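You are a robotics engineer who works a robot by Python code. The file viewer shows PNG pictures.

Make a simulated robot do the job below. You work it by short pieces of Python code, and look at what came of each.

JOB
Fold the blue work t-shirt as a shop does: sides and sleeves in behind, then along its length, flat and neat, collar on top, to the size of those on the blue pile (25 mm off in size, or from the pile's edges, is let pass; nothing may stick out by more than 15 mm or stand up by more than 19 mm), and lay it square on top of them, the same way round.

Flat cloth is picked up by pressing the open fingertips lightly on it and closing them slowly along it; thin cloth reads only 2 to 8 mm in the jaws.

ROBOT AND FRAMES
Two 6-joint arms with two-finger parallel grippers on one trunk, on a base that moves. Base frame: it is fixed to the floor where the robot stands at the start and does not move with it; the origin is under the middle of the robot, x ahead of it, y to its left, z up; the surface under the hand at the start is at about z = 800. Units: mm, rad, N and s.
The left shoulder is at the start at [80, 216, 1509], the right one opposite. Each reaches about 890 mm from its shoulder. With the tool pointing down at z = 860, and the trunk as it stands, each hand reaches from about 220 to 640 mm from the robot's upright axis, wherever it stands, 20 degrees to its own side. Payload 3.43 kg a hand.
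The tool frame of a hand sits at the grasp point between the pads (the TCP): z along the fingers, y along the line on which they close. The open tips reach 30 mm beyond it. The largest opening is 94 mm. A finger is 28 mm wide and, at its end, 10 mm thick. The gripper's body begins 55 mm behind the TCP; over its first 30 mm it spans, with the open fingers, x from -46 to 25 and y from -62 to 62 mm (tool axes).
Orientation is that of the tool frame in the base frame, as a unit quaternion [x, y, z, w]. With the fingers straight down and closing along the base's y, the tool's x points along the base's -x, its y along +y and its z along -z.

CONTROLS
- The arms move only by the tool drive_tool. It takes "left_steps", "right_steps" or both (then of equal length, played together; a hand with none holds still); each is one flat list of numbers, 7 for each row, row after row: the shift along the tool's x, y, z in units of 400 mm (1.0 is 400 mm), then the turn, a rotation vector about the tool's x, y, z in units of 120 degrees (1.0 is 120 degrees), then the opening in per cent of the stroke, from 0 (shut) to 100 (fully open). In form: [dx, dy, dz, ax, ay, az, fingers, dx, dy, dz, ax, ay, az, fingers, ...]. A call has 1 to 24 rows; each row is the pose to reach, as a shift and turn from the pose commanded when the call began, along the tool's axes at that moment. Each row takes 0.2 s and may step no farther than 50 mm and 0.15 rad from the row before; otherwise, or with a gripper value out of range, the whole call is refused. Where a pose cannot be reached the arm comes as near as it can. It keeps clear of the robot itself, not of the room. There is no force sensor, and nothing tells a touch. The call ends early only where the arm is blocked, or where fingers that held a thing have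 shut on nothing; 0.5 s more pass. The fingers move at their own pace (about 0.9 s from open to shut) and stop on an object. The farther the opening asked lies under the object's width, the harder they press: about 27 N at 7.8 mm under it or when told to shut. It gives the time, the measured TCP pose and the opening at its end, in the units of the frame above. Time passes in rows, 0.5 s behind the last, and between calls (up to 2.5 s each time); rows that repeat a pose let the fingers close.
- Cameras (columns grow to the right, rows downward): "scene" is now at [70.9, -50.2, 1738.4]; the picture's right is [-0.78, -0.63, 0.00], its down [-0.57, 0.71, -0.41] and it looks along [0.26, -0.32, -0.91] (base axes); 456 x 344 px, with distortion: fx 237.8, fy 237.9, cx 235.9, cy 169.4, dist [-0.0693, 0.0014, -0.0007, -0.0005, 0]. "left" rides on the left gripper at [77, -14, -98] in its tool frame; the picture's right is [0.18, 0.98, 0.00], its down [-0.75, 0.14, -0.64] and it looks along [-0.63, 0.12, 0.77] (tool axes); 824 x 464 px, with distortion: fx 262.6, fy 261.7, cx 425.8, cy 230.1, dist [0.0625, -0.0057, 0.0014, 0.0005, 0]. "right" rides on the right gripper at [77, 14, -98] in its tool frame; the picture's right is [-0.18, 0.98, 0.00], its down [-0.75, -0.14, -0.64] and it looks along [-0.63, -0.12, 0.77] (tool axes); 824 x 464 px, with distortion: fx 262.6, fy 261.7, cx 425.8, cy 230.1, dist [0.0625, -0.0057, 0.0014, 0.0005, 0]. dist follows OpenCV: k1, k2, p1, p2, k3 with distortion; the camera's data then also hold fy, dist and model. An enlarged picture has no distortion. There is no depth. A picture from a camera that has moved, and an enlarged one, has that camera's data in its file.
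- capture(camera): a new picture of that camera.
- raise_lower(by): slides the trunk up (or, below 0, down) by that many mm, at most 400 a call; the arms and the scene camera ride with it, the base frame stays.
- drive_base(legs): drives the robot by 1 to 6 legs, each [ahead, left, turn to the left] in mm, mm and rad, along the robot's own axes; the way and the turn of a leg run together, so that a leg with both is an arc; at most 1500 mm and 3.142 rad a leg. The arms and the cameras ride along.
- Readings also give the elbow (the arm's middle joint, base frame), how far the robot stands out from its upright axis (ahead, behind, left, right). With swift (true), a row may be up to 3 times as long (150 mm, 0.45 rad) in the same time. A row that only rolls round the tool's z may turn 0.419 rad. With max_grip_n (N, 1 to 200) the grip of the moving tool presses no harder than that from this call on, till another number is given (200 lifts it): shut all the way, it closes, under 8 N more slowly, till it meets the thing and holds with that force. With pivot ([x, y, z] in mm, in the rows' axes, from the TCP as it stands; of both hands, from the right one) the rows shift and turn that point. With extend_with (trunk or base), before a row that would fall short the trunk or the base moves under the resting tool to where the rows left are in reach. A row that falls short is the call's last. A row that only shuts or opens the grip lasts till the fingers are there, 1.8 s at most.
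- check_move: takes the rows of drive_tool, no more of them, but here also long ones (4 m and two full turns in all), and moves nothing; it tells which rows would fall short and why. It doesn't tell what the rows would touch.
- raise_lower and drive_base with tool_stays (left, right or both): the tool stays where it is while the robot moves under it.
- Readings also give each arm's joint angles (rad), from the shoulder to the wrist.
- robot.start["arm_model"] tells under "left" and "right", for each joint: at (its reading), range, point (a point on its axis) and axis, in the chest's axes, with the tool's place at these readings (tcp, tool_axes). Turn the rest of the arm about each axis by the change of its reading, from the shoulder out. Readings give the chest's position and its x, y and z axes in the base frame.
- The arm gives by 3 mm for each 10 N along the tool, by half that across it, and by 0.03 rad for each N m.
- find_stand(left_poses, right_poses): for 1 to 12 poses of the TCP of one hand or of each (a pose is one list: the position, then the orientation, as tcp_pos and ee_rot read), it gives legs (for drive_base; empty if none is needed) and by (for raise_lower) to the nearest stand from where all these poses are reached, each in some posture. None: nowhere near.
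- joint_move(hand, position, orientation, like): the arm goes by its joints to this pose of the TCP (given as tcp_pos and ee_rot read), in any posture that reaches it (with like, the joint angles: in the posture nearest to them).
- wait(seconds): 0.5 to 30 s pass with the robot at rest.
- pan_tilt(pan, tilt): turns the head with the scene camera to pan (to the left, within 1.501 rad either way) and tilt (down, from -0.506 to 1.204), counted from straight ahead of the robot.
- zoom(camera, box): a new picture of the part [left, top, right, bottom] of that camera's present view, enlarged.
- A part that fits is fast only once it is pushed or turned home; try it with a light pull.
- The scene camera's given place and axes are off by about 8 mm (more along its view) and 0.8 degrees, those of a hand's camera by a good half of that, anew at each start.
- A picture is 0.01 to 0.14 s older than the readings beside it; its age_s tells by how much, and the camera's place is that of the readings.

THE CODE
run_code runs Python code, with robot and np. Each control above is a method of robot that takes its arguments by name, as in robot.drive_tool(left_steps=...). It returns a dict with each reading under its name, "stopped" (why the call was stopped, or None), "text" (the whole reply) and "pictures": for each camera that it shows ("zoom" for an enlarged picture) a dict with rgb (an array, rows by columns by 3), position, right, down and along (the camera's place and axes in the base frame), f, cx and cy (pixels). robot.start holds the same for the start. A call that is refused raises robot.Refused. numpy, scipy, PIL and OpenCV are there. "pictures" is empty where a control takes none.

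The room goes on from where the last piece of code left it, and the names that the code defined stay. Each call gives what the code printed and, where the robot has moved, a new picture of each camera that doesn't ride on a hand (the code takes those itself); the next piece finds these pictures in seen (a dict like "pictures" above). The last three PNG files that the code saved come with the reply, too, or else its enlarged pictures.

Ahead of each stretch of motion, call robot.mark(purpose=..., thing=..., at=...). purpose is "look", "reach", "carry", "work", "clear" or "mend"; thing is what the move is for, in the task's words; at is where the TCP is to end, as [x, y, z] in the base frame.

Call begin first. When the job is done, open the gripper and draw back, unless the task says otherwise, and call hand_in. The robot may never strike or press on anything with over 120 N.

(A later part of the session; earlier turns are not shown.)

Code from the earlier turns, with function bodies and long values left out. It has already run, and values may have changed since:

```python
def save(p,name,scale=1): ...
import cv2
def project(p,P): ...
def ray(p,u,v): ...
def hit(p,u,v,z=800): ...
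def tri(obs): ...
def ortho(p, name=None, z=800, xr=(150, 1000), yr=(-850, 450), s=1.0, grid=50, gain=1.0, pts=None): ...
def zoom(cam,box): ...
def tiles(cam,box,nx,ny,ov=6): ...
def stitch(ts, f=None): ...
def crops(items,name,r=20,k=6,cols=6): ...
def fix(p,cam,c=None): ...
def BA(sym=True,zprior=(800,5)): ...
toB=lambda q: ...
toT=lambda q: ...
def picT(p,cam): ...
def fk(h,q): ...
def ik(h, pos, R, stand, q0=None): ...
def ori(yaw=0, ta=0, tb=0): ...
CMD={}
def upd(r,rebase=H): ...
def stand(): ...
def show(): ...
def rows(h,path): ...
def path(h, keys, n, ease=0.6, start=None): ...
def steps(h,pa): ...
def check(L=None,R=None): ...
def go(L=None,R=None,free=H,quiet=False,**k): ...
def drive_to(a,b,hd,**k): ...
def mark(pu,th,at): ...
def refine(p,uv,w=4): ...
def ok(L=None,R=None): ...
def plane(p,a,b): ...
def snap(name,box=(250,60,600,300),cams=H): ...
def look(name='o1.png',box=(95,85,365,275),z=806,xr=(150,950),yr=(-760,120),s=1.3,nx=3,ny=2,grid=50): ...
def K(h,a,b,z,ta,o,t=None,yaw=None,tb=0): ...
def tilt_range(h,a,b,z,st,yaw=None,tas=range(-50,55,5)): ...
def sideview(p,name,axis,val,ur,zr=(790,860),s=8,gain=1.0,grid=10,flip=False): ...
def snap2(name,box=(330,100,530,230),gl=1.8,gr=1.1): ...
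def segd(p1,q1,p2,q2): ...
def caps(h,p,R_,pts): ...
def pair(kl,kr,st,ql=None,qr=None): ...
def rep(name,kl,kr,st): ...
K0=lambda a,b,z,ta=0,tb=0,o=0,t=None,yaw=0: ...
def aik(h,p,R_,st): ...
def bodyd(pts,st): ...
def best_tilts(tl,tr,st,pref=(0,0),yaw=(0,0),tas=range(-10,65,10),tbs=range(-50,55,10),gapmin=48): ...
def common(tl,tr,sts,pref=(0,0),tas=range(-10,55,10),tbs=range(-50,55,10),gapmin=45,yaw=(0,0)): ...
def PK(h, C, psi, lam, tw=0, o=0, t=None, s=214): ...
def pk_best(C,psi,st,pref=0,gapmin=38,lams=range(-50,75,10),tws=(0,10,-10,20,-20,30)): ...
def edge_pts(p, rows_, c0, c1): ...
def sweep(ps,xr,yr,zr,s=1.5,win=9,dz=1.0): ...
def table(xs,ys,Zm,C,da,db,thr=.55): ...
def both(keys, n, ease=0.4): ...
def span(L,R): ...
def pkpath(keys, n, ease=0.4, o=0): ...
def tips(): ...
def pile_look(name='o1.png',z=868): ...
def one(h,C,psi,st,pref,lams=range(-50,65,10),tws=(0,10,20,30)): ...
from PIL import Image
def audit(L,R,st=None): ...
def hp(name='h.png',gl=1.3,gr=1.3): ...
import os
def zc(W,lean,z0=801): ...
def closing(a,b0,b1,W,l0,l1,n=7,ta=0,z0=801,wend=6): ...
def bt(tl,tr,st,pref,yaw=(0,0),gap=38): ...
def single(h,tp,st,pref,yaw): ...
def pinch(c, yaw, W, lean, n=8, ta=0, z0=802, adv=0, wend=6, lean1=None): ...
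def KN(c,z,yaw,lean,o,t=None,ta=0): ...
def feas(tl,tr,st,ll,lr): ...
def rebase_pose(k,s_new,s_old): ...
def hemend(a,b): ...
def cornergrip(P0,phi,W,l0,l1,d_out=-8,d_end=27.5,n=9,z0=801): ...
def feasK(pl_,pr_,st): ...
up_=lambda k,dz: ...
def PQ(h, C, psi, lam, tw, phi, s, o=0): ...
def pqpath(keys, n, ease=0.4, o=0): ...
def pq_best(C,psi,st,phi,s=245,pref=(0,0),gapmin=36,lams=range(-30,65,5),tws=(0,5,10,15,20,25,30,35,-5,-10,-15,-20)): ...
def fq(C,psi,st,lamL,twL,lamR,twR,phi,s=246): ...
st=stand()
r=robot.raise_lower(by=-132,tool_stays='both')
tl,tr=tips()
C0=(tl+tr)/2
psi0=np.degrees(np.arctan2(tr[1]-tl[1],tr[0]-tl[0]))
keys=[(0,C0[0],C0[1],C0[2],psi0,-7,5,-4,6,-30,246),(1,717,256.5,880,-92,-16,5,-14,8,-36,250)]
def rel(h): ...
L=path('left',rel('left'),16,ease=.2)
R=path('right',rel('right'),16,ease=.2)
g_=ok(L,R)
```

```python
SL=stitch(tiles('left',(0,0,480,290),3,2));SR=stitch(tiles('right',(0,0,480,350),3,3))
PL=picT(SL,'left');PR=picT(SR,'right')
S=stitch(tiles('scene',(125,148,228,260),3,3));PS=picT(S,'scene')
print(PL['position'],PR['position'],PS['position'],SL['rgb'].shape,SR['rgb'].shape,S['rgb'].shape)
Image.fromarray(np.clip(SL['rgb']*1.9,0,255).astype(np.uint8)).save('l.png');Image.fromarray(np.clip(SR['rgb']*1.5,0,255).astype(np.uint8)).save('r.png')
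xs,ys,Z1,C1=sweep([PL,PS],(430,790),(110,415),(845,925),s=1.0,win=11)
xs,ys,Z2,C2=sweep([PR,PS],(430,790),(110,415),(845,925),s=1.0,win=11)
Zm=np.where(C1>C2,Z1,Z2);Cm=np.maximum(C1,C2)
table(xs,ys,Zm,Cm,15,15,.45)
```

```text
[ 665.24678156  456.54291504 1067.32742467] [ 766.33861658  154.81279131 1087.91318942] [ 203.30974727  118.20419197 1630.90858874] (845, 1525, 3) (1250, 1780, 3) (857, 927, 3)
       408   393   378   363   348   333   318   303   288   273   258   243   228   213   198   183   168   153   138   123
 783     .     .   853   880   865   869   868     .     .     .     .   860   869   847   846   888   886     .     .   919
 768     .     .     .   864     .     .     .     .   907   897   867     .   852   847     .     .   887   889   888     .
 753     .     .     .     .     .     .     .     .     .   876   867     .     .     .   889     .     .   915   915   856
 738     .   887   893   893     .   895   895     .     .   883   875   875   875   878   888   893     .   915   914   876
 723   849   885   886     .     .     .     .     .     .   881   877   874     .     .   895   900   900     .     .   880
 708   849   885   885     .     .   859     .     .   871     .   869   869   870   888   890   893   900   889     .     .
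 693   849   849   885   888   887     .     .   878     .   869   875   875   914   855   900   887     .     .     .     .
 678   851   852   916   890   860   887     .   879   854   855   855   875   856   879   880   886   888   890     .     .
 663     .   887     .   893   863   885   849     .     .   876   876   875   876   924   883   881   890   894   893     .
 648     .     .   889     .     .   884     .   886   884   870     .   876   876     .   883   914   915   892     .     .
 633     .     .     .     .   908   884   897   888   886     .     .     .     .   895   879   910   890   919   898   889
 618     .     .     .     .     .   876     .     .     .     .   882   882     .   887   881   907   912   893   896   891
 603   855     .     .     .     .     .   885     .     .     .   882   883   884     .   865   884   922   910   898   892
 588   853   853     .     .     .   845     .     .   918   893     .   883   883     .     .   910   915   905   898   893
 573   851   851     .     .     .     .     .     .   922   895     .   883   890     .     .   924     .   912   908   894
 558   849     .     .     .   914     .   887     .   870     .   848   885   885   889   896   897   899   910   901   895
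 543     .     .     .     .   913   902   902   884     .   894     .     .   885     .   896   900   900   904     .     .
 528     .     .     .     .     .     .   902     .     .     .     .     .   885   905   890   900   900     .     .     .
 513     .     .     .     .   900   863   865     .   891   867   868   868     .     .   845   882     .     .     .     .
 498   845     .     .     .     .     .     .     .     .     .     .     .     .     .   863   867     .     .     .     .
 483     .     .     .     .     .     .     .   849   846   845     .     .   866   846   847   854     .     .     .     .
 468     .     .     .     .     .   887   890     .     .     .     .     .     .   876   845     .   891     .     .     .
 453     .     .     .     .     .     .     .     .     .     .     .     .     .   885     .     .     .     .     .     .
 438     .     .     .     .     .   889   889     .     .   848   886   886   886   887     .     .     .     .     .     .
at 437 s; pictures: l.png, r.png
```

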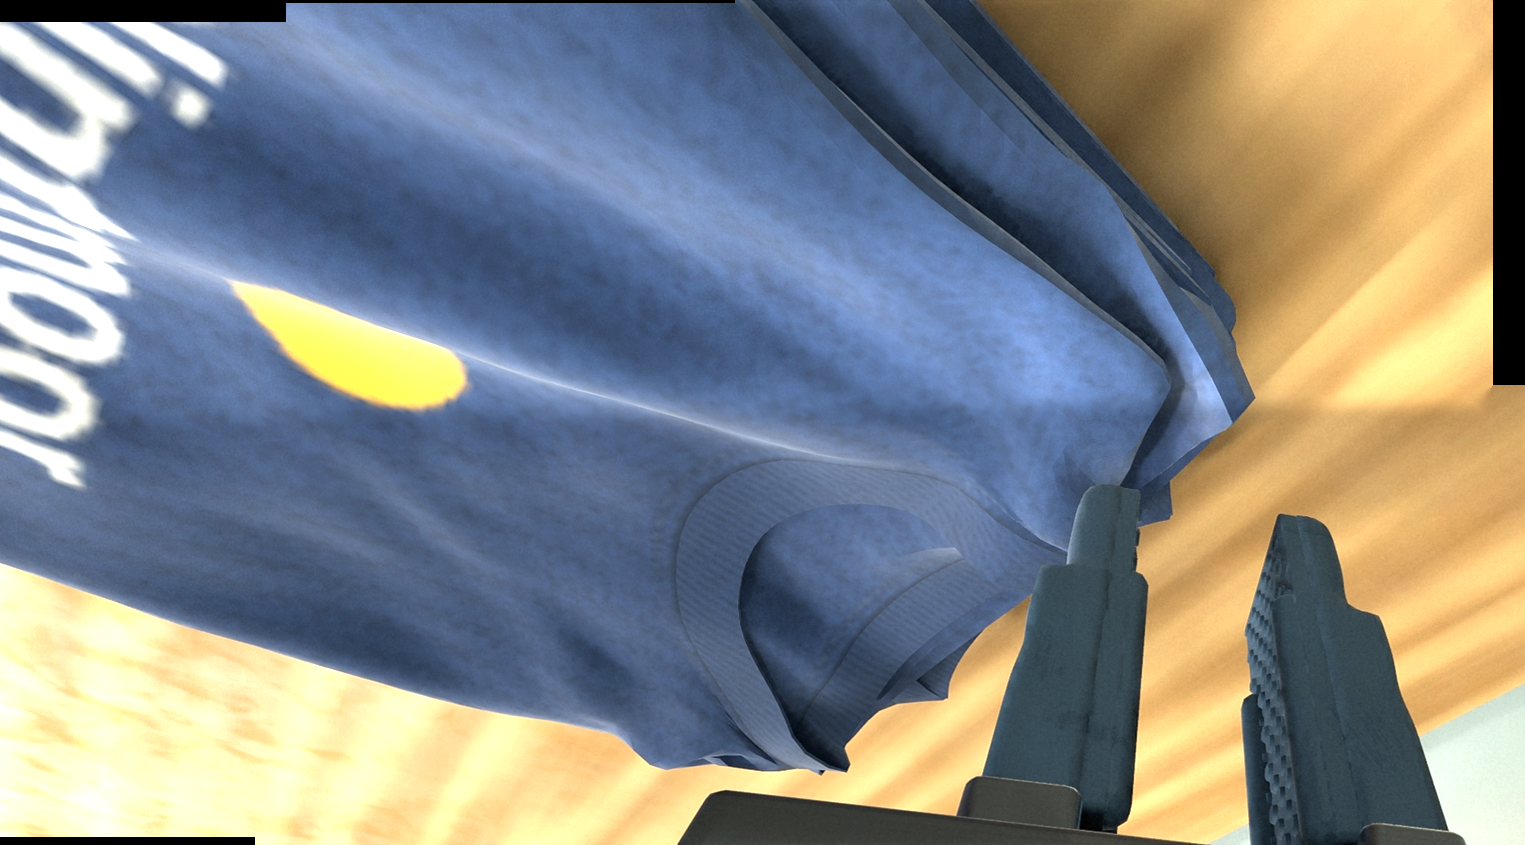

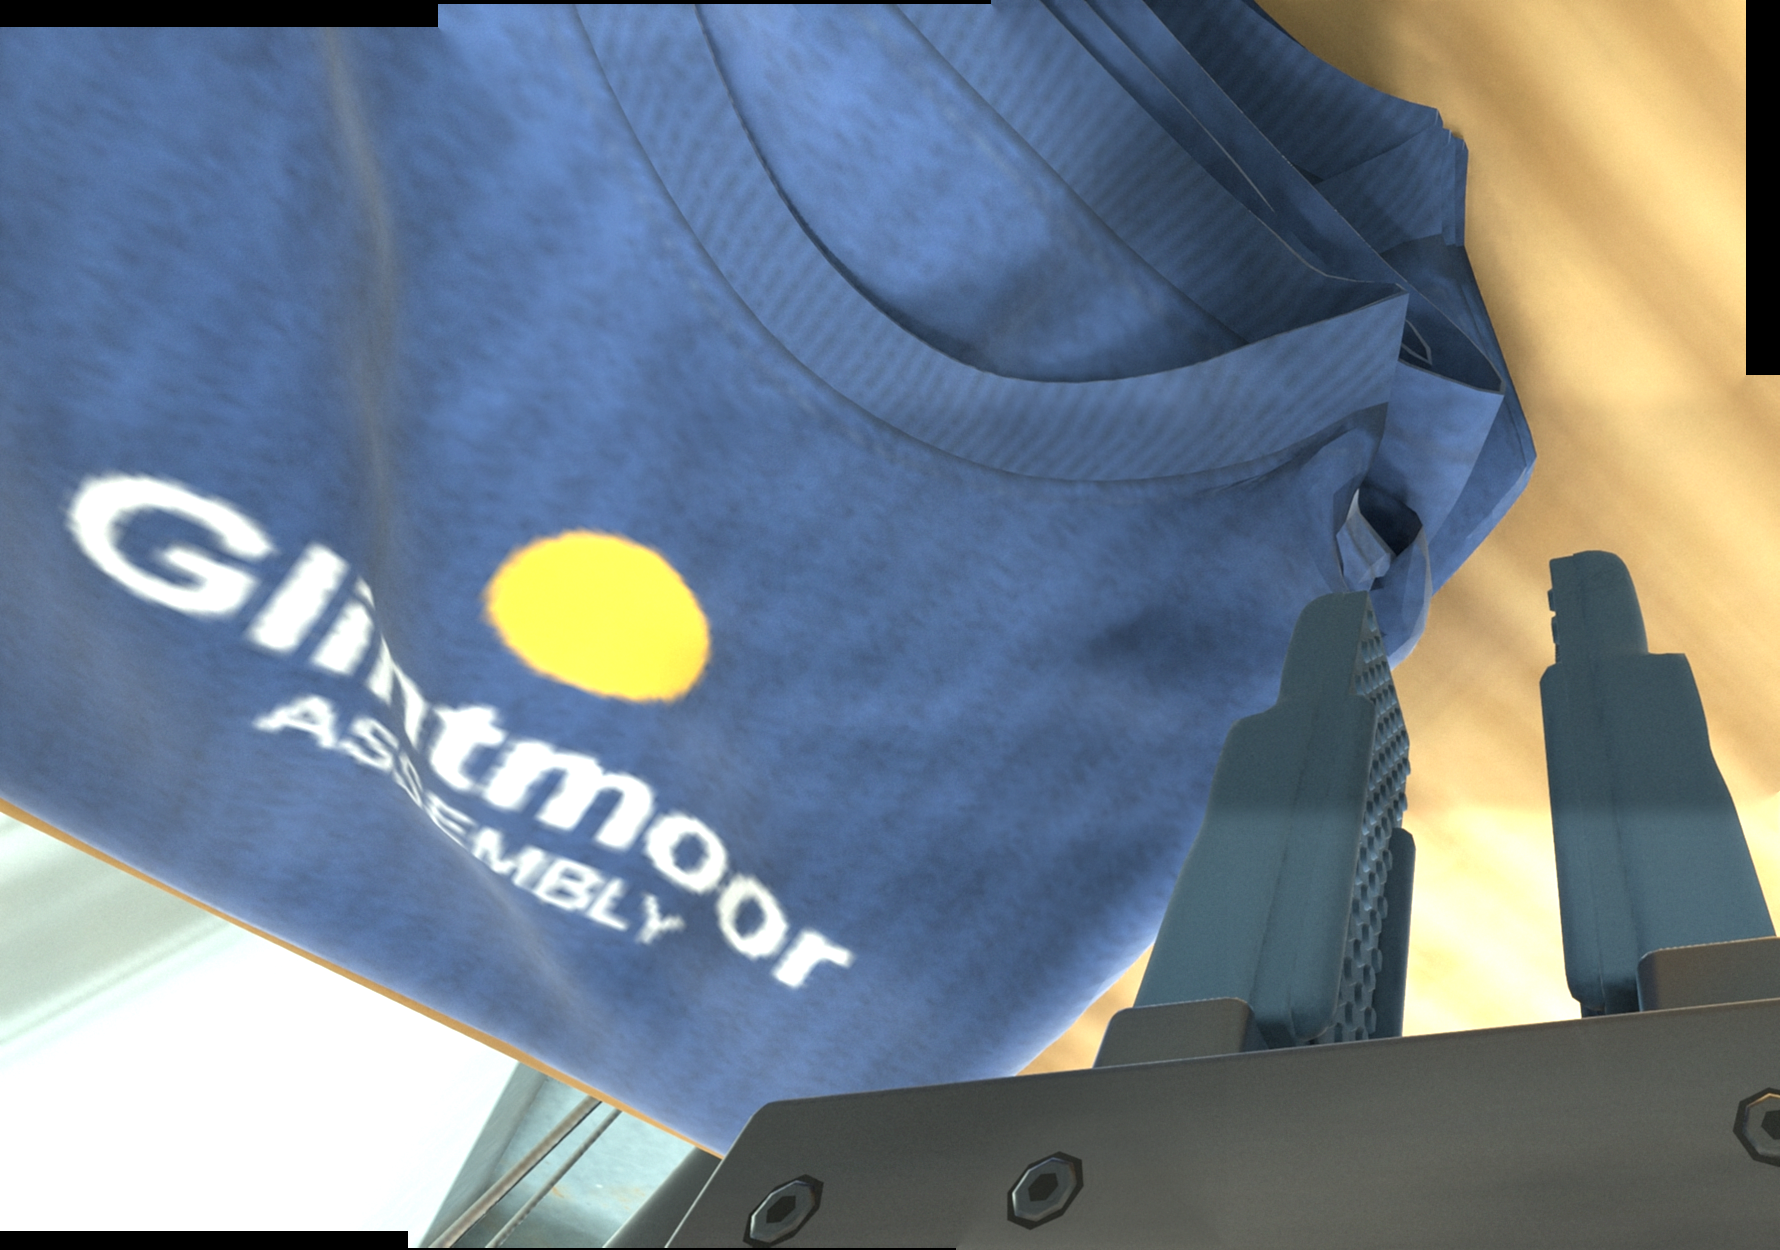

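```python
def volume(ps,xr,yr,zr,s=1.0,win=9,dz=1.0):
    zs_=np.arange(zr[0],zr[1],dz);xs=np.arange(xr[1],xr[0],-1/s);ys=np.arange(yr[1],yr[0],-1/s);X,Y=np.meshgrid(xs,ys,indexing='ij')
    gs=[]
    for p in ps:
        q=dict(p);g=p['rgb'].astype(np.float32);q['g']=g.sum(2);q['m']=(g.sum(2)>8).astype(np.float32);gs.append(q)
    V=[]
    for z in zs_:
        ims=[];ms=[]
        for q in gs:
            uv=np.nan_to_num(project(q,np.stack([X,Y,np.full_like(X,z)],-1)),nan=-10).astype(np.float32)
            im=np.log(cv2.remap(q['g'],uv[...,0],uv[...,1],cv2.INTER_LINEAR)+5);m=cv2.remap(q['m'],uv[...,0],uv[...,1],cv2.INTER_NEAREST)
            d=cv2.GaussianBlur(im,(0,0),.9*s)-cv2.GaussianBlur(im,(0,0),3*s);d=d/np.sqrt(cv2.GaussianBlur(d*d,(0,0),3*s)+1e-6)
            ims.append(d);ms.append(cv2.erode(m,np.ones((9,9))))
        B=lambda a:cv2.GaussianBlur(a,(0,0),win*s/2)
        t=0
        for i in range(len(ims)):
            for j in range(i): t=t+B(ims[i]*ims[j]*ms[i]*ms[j])
        V.append(t)
    return xs,ys,zs_,np.array(V)
def sgm(V,step=3,p1=.03,p2=1.2):
    C=-V[:,::step,::step].transpose(1,2,0);n=C.shape[2];pen=np.minimum(p1*np.abs(np.arange(n)[:,None]-np.arange(n)[None])**1.4,p2).astype(np.float32);T=np.zeros_like(C)
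    for ax in (0,1):
        for dr in (1,-1):
            A=np.moveaxis(C,ax,0)[::dr];O=np.zeros_like(A);O[0]=A[0]
            for i in range(1,len(A)):
                pr=O[i-1]-O[i-1].min(1,keepdims=True);O[i]=A[i]+(pr[:,:,None]+pen[None]).min(1)
            T+=np.moveaxis(O[::dr],0,ax)
    return T.argmin(2)
def hmap(ps,name='o1.png',xr=(425,795),yr=(105,420),zr=(845,925),every=5):
    xs,ys,zs_,V=volume(ps,xr,yr,zr);I=sgm(V);Z=zs_[I];x3,y3=xs[::3],ys[::3];Cf=np.take_along_axis(V[:,::3,::3].transpose(1,2,0),I[...,None],2)[...,0]
    im=cv2.applyColorMap(np.clip((Z-850)*255/65,0,255).astype(np.uint8),cv2.COLORMAP_TURBO)[...,::-1].copy();im[Cf<.15]//=3
    Image.fromarray(cv2.resize(im,None,fx=7,fy=7,interpolation=cv2.INTER_NEAREST)).save(name)
    print('     '+' '.join('%4d'%y for y in y3[2::every]))
    for i in range(2,len(x3),every): print('%4d '%x3[i]+' '.join(('%4d'%(Z[i,j]-852) if Cf[i,j]>.15 else '   .') for j in range(2,len(y3),every)))
    return x3,y3,Z,Cf
HM=hmap([PL,PR,PS])
```

```text
414  399  384  369  354  339  324  309  294  279  264  249  234  219  204  189  174  159  144  129  114
 789   -6   -7   25   13   31   31   41    .   56   42   25   25   16    3    5    6   10   18   19   17   14
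 774    .   -4   31    3   30   24   17   67   58   -7   38   29   20   -5   -5   -7    5   15   16    9   17
 759   54   15   13   12   19    .    .   68   59   27   20   13   41   -5   25   -3   54   48   19   17   17
 744   14    6   38   41   41   43   43   69   46   32   26   23   23   25   30   27   23   27   21    3    1
 729   -1   -3   35   42   43   12   42   20   24   29   28   21   22   26   32   37   52   44   37   25   24
 714    1   -3   33   39   36   36   34   30   24   30   18   16   17   27   43   43   44   46   38   33   54
 699   10   -3   33   37   35   34   33   28    .   16   16   16   17   20   37   41   39   43   39   39   36
 684   10   -1   33   38   23   34   37   36   25   20   22   23   25    4   21   34   30   33    0    .    0
 669   53   44   35   41   24   33   36   29   24   23   23   26   54   55   49   28   30   36   42   43   47
 654    .    .   37   43   28   33   34   49   17   18   24   24   12   42   42   60   63   33   43   37   25
 639    .    .   38   46   30   31   31   49   31   25   18   14   23   14   34   60   29   55   49   43   15
 624    .    .    .   47   31   27   32   59   42   31   68   65   -5   50   51   44   46   57   51   43    5
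 609    .    .    .   -3   32   29   31   35   34   35   32   31   30   20   31   62   70   58   42   45   15
 594    .    .    7   -7   32   32   33   35   53   39   39   30   30   33   27   40   32   59   53   47   29
 579    .    .    7    6    6    8   35   33   43   42   41   31   30   25   52   44   53   60   54   42   70
 564    .    .    9   -1   -7    1   59   35   38   45   59   37   31   34   38   48   49   60   55   43   69
 549    .    .    .   10    1   49   50   32   18   44   35   34   32   36   44   44   48   43   54   43    5
 534    .   -7    .   -3   -4   31    6   30   -1   42   47   34   32   54   11   10   48   47   49    7   -6
 519    .    .    .   12   -1    6    8   14   39   39   39   65   55   -5   -7    0   48   47   49    5    4
 504    .    .    6    6    8   11   13   43   40   33   32    .   28   23   10   15   38   36   39    .   41
 489    .    .    3    .    9   35   42   40   -1   33    .   34   16   -4    2   14   52   40    .    .   38
 474    .    .   -7   10    9   35   35   37   29   30   30   32   30   24   19   19   41   30   37    .   34
 459    .    .    .    7    4   31   33   35   29   29   31   32   22   25   23   34   33    .   36   22   41
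 444    .    .    .    .    1    .    7    7   37   -5   -4   29   30   30   33   30   37    .   25   22   20
 429    .    .    .    7    0   37   36   36   35   35   34   34   34   30   30   31   31   -6    0    1   -5
at 437 s; pictures: o1.png
```

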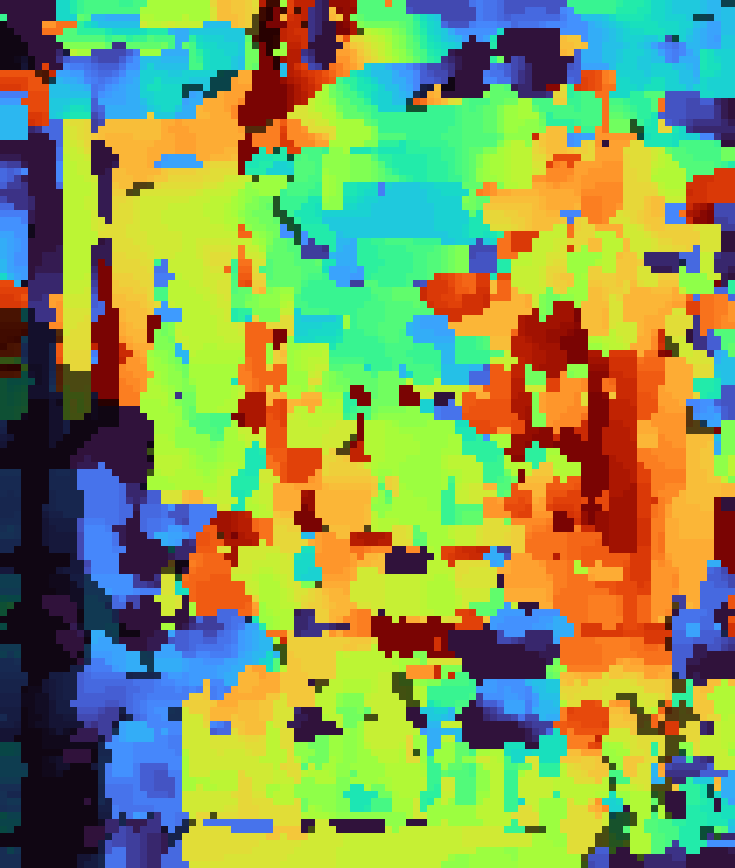

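```python
def cut(P,z,xr,yr,g): return ortho(P,None,z=z,xr=xr,yr=yr,s=4,grid=0,gain=g)
def bestz(Pa,Pb,c,hw=12,zr=(865,920)):
    out=[]
    for z in np.arange(*zr,1.):
        A,B=[cut(P,z,(c[0]-hw,c[0]+hw),(c[1]-hw,c[1]+hw),1).astype(float).sum(2) for P in(Pa,Pb)]
        A-=A.mean();B-=B.mean();out.append(((A*B).sum()/np.sqrt((A*A).sum()*(B*B).sum()+1e-9),z))
    m=max(out);return round(m[0],2),m[1]-852
for nm,c in [('G',(560,335)),('li',(553,303)),('nt',(550,275)),('m',(548,245)),('oo',(540,215)),('r',(545,183)),('AS',(522,300)),('EM',(522,260)),('LY',(518,225)),('sun',(590,258))]:
    print(nm,'R',bestz(PR,PS,c,hw=22 if nm=='sun' else 12),'L',bestz(PL,PS,c,hw=22 if nm=='sun' else 12))
Image.fromarray(cv2.resize(np.clip(S['rgb']*1.6,0,255).astype(np.uint8),None,fx=1.5,fy=1.5,interpolation=cv2.INTER_CUBIC)).save('s.png')
# silhouettes of the far bands, as seen across the shirt
ims=[sideview(PL,'a.png',1,155,(480,800),zr=(840,940),s=4,gain=1.8,grid=10)]
A=np.array(Image.open('a.png')); os.remove('a.png'); Image.fromarray(A).save('z.png')
```

```text
G R (np.float64(0.62), np.float64(49.0)) L (np.float64(0.21), np.float64(25.0))
li R (np.float64(0.48), np.float64(34.0)) L (np.float64(0.23), np.float64(35.0))
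nt R (np.float64(0.6), np.float64(17.0)) L (np.float64(0.45), np.float64(44.0))
m R (np.float64(0.51), np.float64(36.0)) L (np.float64(0.58), np.float64(34.0))
oo R (np.float64(0.46), np.float64(55.0)) L (np.float64(0.53), np.float64(35.0))
r R (np.float64(0.71), np.float64(48.0)) L (np.float64(0.57), np.float64(44.0))
AS R (np.float64(0.36), np.float64(27.0)) L (np.float64(0.0), np.float64(67.0))
EM R (np.float64(0.35), np.float64(32.0)) L (np.float64(0.71), np.float64(16.0))
LY R (np.float64(0.42), np.float64(54.0)) L (np.float64(0.48), np.float64(15.0))
sun R (np.float64(0.65), np.float64(35.0)) L (np.float64(0.77), np.float64(32.0))
at 437 s; pictures: s.png, z.png
```

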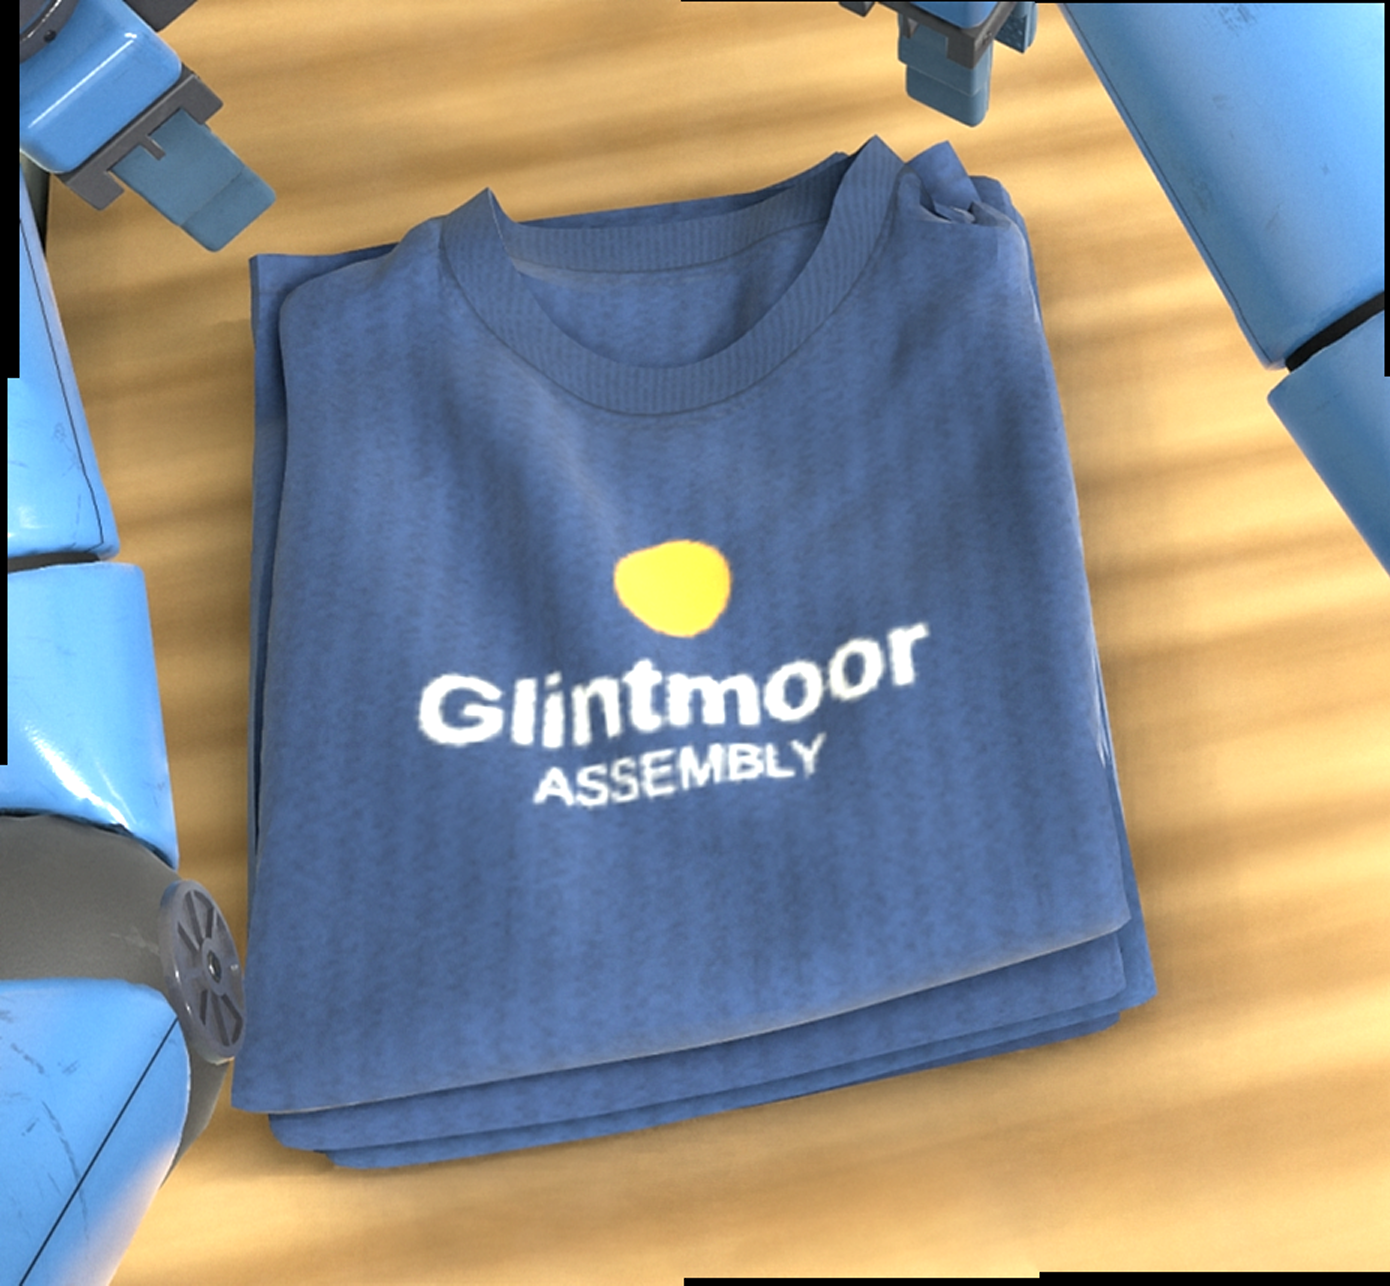

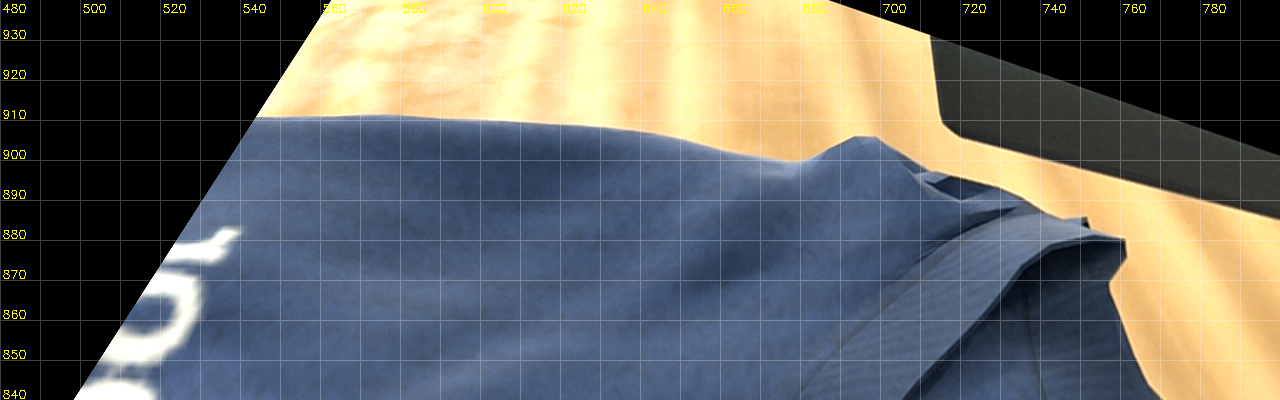

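```python
zr=zoom('right',(350,70,480,200));zl=zoom('left',(350,80,480,210));zs1=zoom('scene',(186,150,220,180));zs2=zoom('scene',(127,156,165,186))
PRz,PLz,PS1,PS2=picT(zr,'right'),picT(zl,'left'),picT(zs1,'scene'),picT(zs2,'scene')
up=lambda z,g,k:cv2.resize(np.clip(z['rgb']*g,0,255).astype(np.uint8),None,fx=k,fy=k,interpolation=cv2.INTER_CUBIC)
A=up(zr,1.8,1.5);B=up(zs1,1.7,2);Image.fromarray(np.hstack([A[:690],B[:690]])).save('r.png')
A=up(zl,2.2,1.5);B=up(zs2,1.7,2);Image.fromarray(np.hstack([A[:690],B[:690]])).save('l.png');print(A.shape,B.shape)
```

```text
(690, 1236, 3) (694, 912, 3)
at 437 s; pictures: none, as the robot has not moved
```

```python
show()
```

```text
left meas [735.3 389.7 979.2] cmd [735.3 389.7 979.2] rot err [0. 0. 0.] zax [ 0.13 -0.09 -0.99] open 24.6 q [0.103, 0.572, 0.0, 1.396, 0.11, -1.841, -1.051]
right meas [726.  120.2 977.8] cmd [726.  120.2 977.8] rot err [0. 0. 0.] zax [ 0.14  0.13 -0.98] open 24.4 q [-0.319, 0.604, 0.0, 1.332, 0.08, -1.758, 2.581]
stand [  98.407  132.239    0.008 1377.5  ] t 437.3 stopped None
at 437 s; pictures: none, as the robot has not moved
```

```python
S=stitch(tiles('scene',(100,140,260,290),3,3)); ortho(picT(S,'scene'),'m1.png',z=880,xr=(380,830),yr=(90,450),s=2.4,grid=25,gain=1.4)
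pl,pr=hp('m2.png',1.8,1.1)
```

```text
at 437 s; pictures: m1.png, m2.png
```

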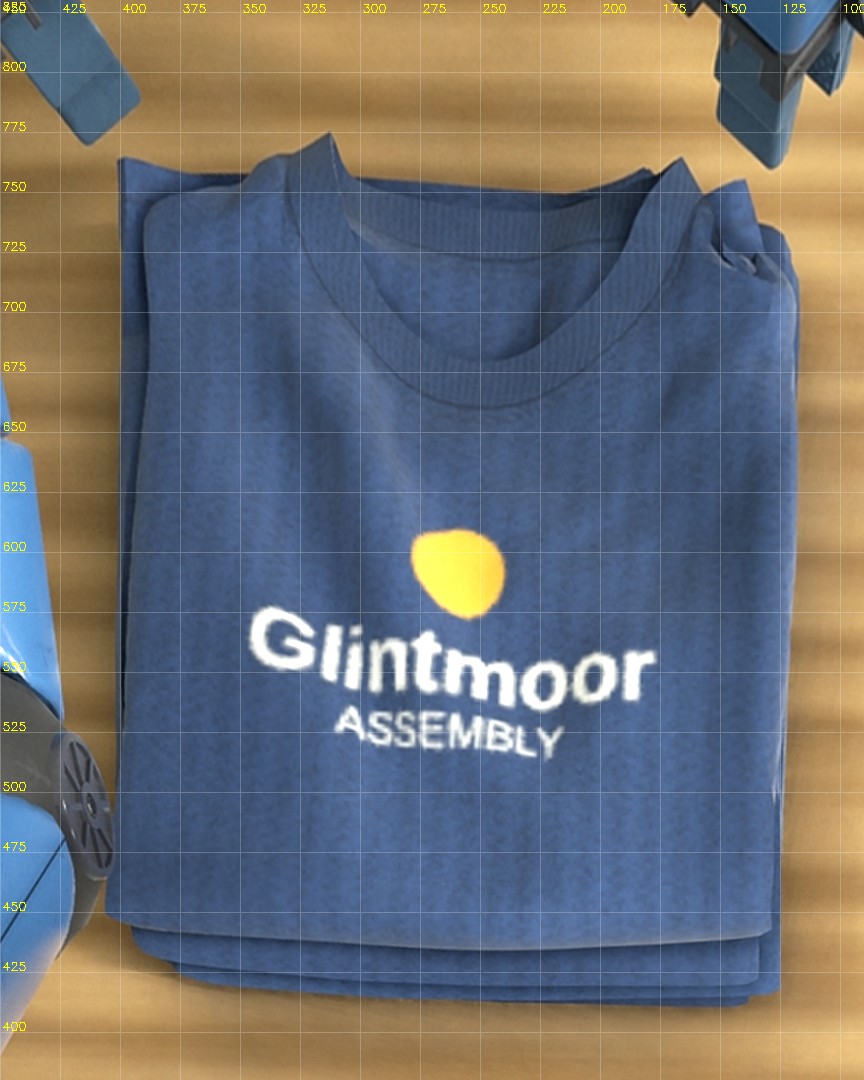

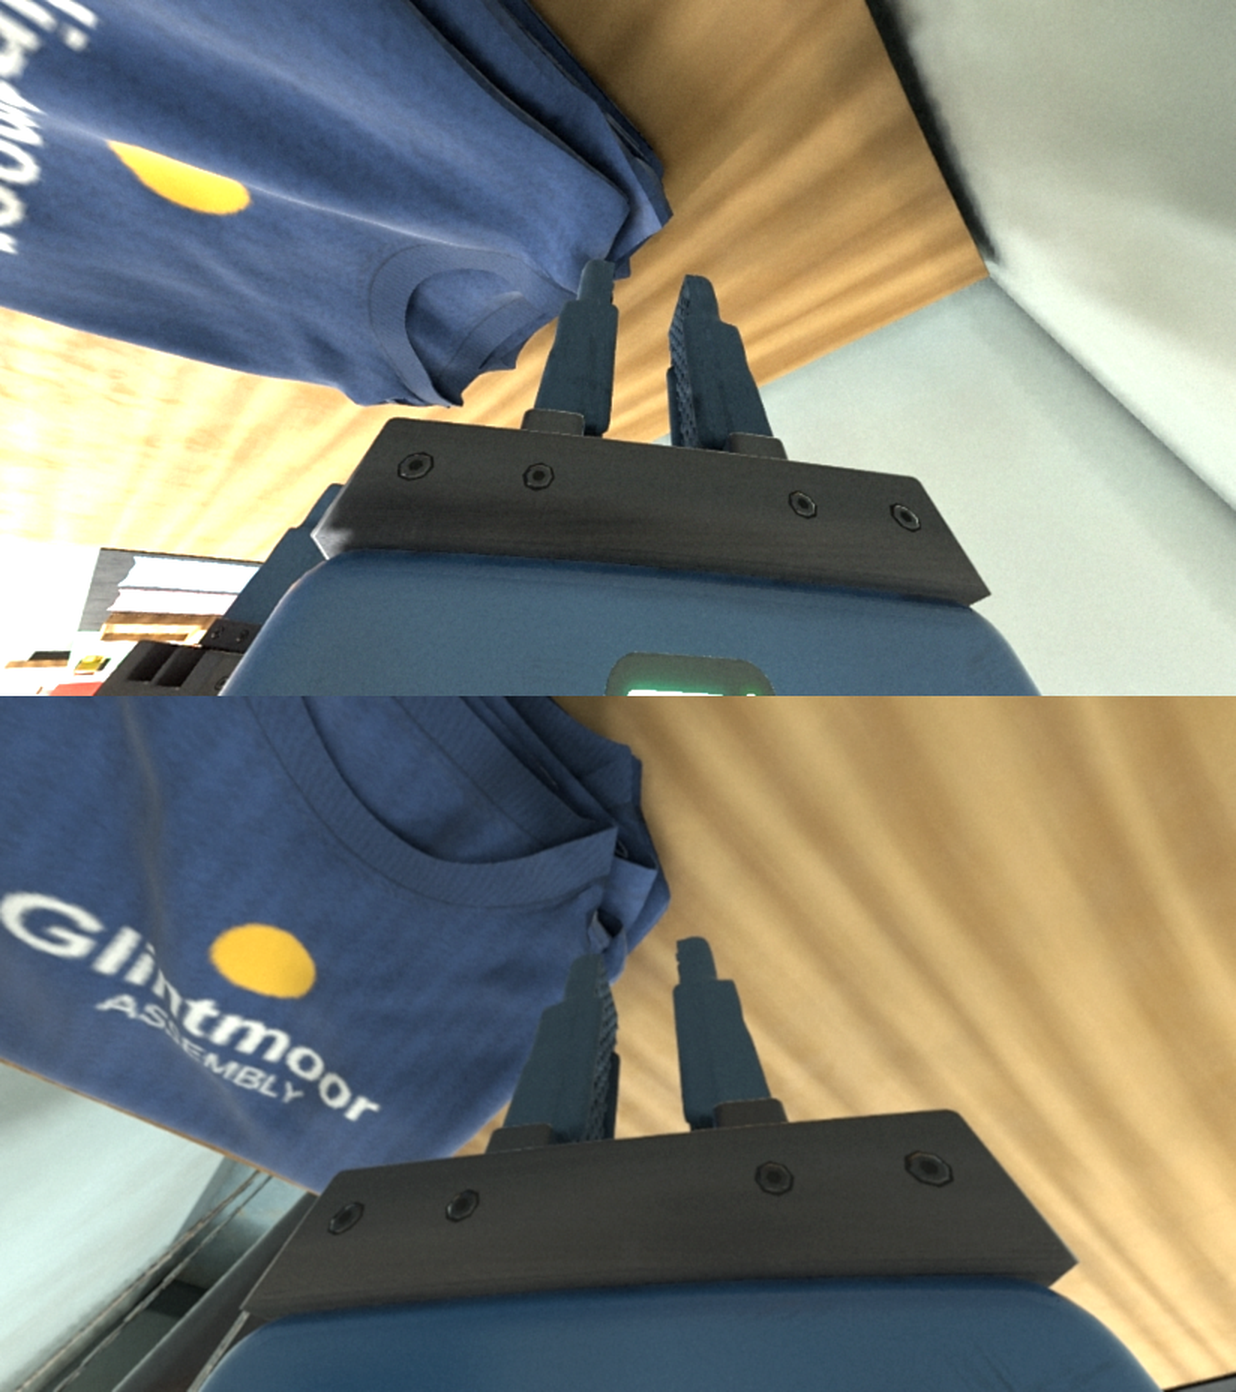

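```python
zl=zoom('left',(340,90,480,210)); zr_=zoom('right',(340,50,480,200))
Image.fromarray(np.clip(zl['rgb']*2.4,0,255).astype(np.uint8)).save('m3.png')
Image.fromarray(np.clip(zr_['rgb']*1.7,0,255).astype(np.uint8)).save('m4.png')
ortho(picT(S,'scene'),'m5.png',z=890,xr=(670,790),yr=(100,210),s=8,grid=10,gain=1.7)
print(zl['rgb'].shape,zr_['rgb'].shape)
```

```text
(460, 824, 3) (460, 824, 3)
at 437 s; pictures: m3.png, m4.png, m5.png
```

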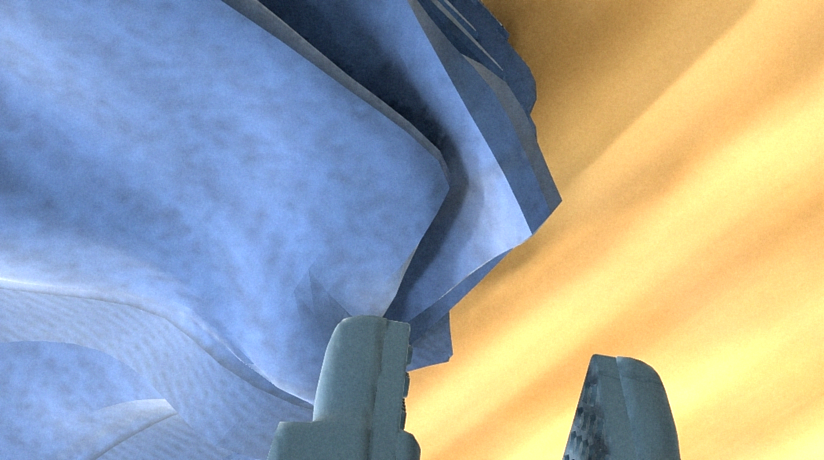

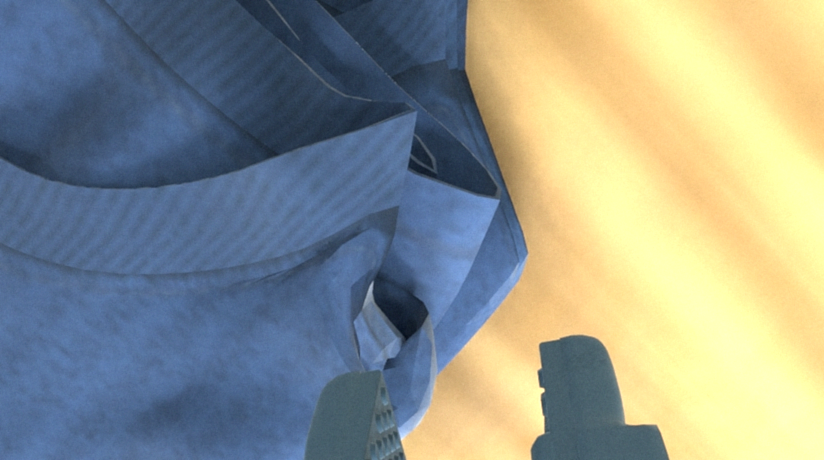

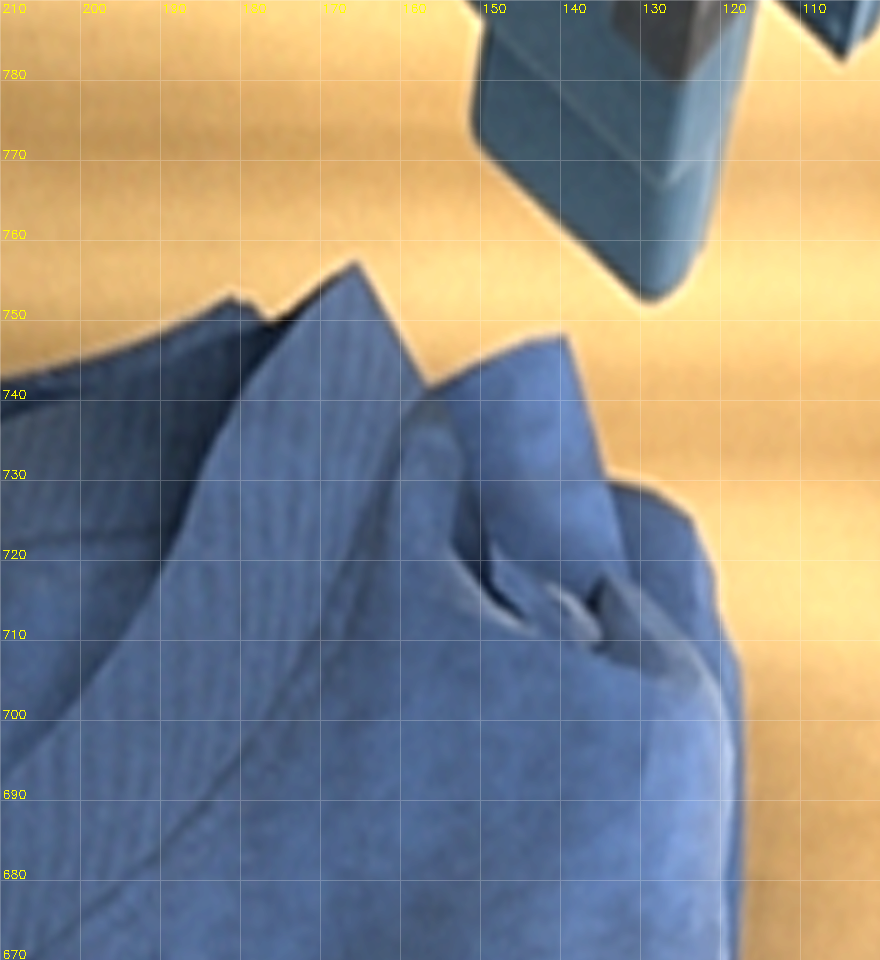

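```python
SL=stitch(tiles('left',(300,60,480,220),2,2)); SR=stitch(tiles('right',(320,30,480,210),2,2))
Ps=picT(S,'scene');Pl=picT(SL,'left');Pr=picT(SR,'right')
print(Ps['position'],Pl['position'],Pr['position'])
def duo(pa,pb,name,z,xr,yr,s=6,ga=1.7,gb=2.2):
    ortho(pa,'t1.png',z=z,xr=xr,yr=yr,s=s,grid=10,gain=ga);ortho(pb,'t2.png',z=z,xr=xr,yr=yr,s=s,grid=10,gain=gb)
    Image.fromarray(np.hstack([np.array(Image.open(n)) for n in('t1.png','t2.png')])).save(name)
    import os;os.remove('t1.png');os.remove('t2.png')
duo(Ps,Pl,'m1.png',888,(680,790),(305,425))
duo(Ps,Pr,'m2.png',892,(670,790),(95,215),gb=1.6)
```

```text
[ 203.30974727  118.20419197 1630.90858874] [ 665.24678156  456.54291504 1067.32742467] [ 766.33861658  154.81279131 1087.91318942]
at 437 s; pictures: m1.png, m2.png
```

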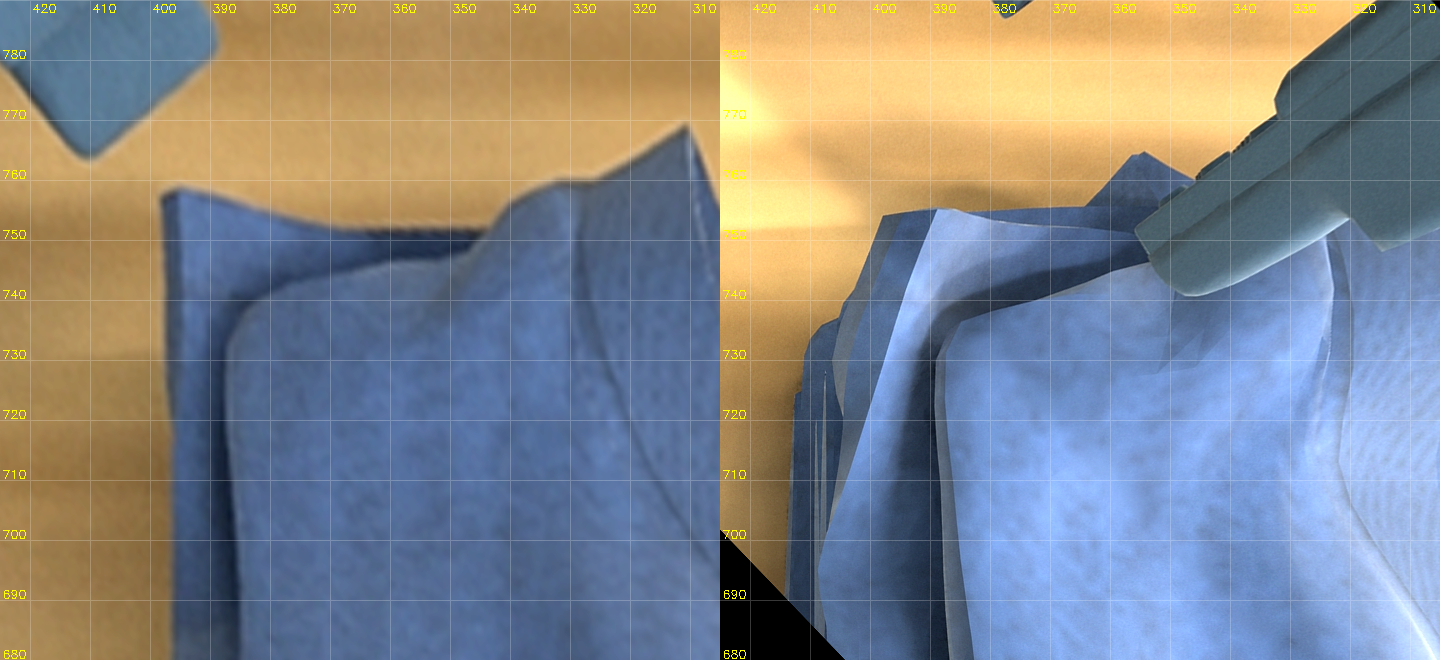

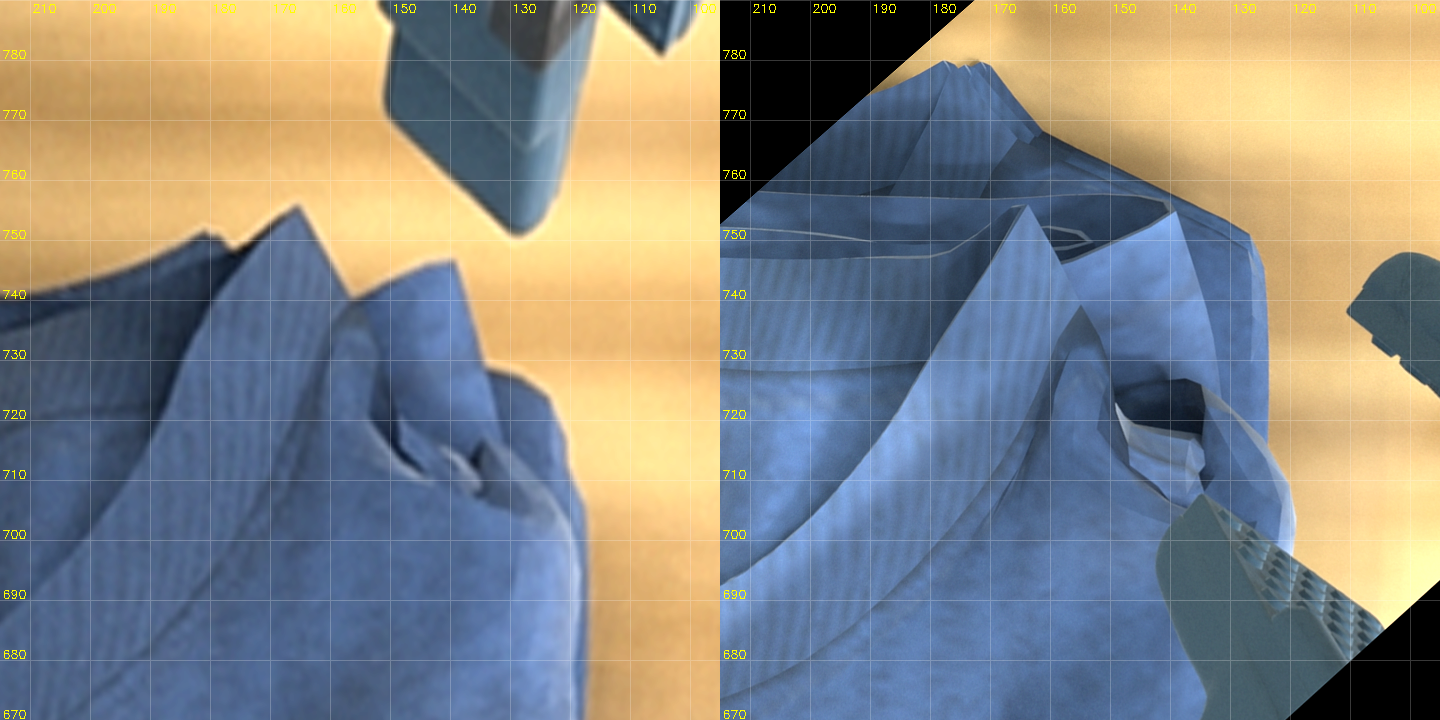

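```python
def triO(obs):
    # obs: (picture, (a,b,z) seen in its ortho)
    A=np.zeros((3,3));b=np.zeros(3)
    for p,q in obs:
        o=np.asarray(p['position']);d=np.array(q,float)-o;d/=np.linalg.norm(d);M=np.eye(3)-np.outer(d,d);A+=M;b+=M@o
    X=np.linalg.solve(A,b)
    return X.round(1),[round(float(np.linalg.norm(np.cross(X-p['position'],(np.array(q)-p['position'])/np.linalg.norm(np.array(q)-p['position'])))),1) for p,q in obs]
print('hem L top',triO([(Ps,(758.5,395.5,888)),(Pl,(755,388,888))]))
print('hem L low',triO([(Ps,(757,398,888)),(Pl,(754,398,888))]))
print('sh L',triO([(Ps,(739,384,888)),(Pl,(736.5,385,888))]))
print('collar R',triO([(Ps,(755.7,165.5,892)),(Pr,(755.8,164,892))]))
print('base R',triO([(Ps,(740,156.5,892)),(Pr,(739,155,892))]))
print('hem R',triO([(Ps,(746.5,139.5,892)),(Pr,(755,139,892))]))
print('pile collar R',triO([(Ps,(751.5,181,892)),(Pr,(780,177.5,892))]))
print('rim',triO([(Ps,(716.5,134.5,892)),(Pr,(726,135,892))]),triO([(Ps,(708,136,892)),(Pr,(708,135,892))]))
for c in [(725,375),(735,360),(720,350),(745,340),(700,370),(700,330)]: print(c,bestz(Ps,Pl,c,hw=9))
for c in [(700,135),(695,155),(730,172),(735,143),(735,200),(715,205)]: print(c,bestz(Ps,Pr,c,hw=7,zr=(860,915)))
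for cz in (1377,1330,1300,1270,1240):
    st=[98.4,132.2,.008,cz]
    print(cz,'grip',feasK(KN((742,362),888,-80,-15,0,ta=0),KN((745,166),888,-90,-15,0,ta=12),st),
      'end',[feasK(KN((805,368),890,-80,l,0,ta=0),KN((808,166),890,-90,l,0,ta=12),st) for l in(-5,0,5,10)],
      'fold',feasK(KN((480,375),870,-90,30,0),KN((470,155),870,-90,30,0),st),feasK(KN((442,375),872,-90,30,0),KN((435,155),872,-90,30,0),st))
print(KN((745,166),888,-90,-15,0,ta=12)[1][:,2])
```

```text
hem L top (array([750.3, 391.7, 898.2]), [0.4, 0.4])
hem L low (array([754.8, 397.8, 889. ]), [1.2, 1.2])
sh L (array([737.8, 384.3, 887.8]), [1.2, 1.2])
collar R (array([755.8, 164.8, 891.9]), [0.8, 0.8])
base R (array([739.1, 155.7, 893.2]), [0.7, 0.7])
hem R (array([754.3, 139. , 881.6]), [0.8, 0.8])
pile collar R (array([783. , 183.5, 849.3]), [1.1, 1.1])
rim (array([723.8, 134.3, 881.6]), [0.4, 0.4]) (array([708. , 135.5, 892.1]), [0.5, 0.5])
(725, 375) (np.float64(0.57), np.float64(23.0))
(735, 360) (np.float64(0.78), np.float64(40.0))
(720, 350) (np.float64(0.49), np.float64(44.0))
(745, 340) (np.float64(0.59), np.float64(34.0))
(700, 370) (np.float64(0.51), np.float64(37.0))
(700, 330) (np.float64(0.89), np.float64(34.0))
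(700, 135) (np.float64(0.16), np.float64(56.0))
(695, 155) (np.float64(0.47), np.float64(42.0))
(730, 172) (np.float64(0.7), np.float64(50.0))
(735, 143) (np.float64(0.84), np.float64(27.0))
(735, 200) (np.float64(0.75), np.float64(26.0))
(715, 205) (np.float64(0.73), np.float64(36.0))
1377 grip (True, False) end [(False, False), (True, False), (True, False), (True, False)] fold (0.3, 0.46, 50, 203) (0.23, 0.41, 50, 199)
1330 grip (True, False) end [(True, False), (True, False), (True, False), (True, False)] fold (0.16, 0.31, 50, 203) (0.09, 0.27, 50, 199)
1300 grip (True, False) end [(True, False), (True, False), (True, False), (True, False)] fold (0.09, 0.22, 50, 203) (0.01, 0.18, 50, 199)
1270 grip (True, False) end [(True, False), (True, False), (True, False), (0.22, 0.07, 9, 421)] fold (0.01, 0.13, 50, 203) (-0.07, 0.08, 50, 199)
1240 grip (True, False) end [(True, False), (True, False), (True, False), (0.15, 0.14, 9, 426)] fold (-0.05, 0.03, 50, 206) (-0.14, -0.02, 50, 199)
[-0.25316323 -0.20791169 -0.94481803]
at 437 s; pictures: none, as the robot has not moved
```

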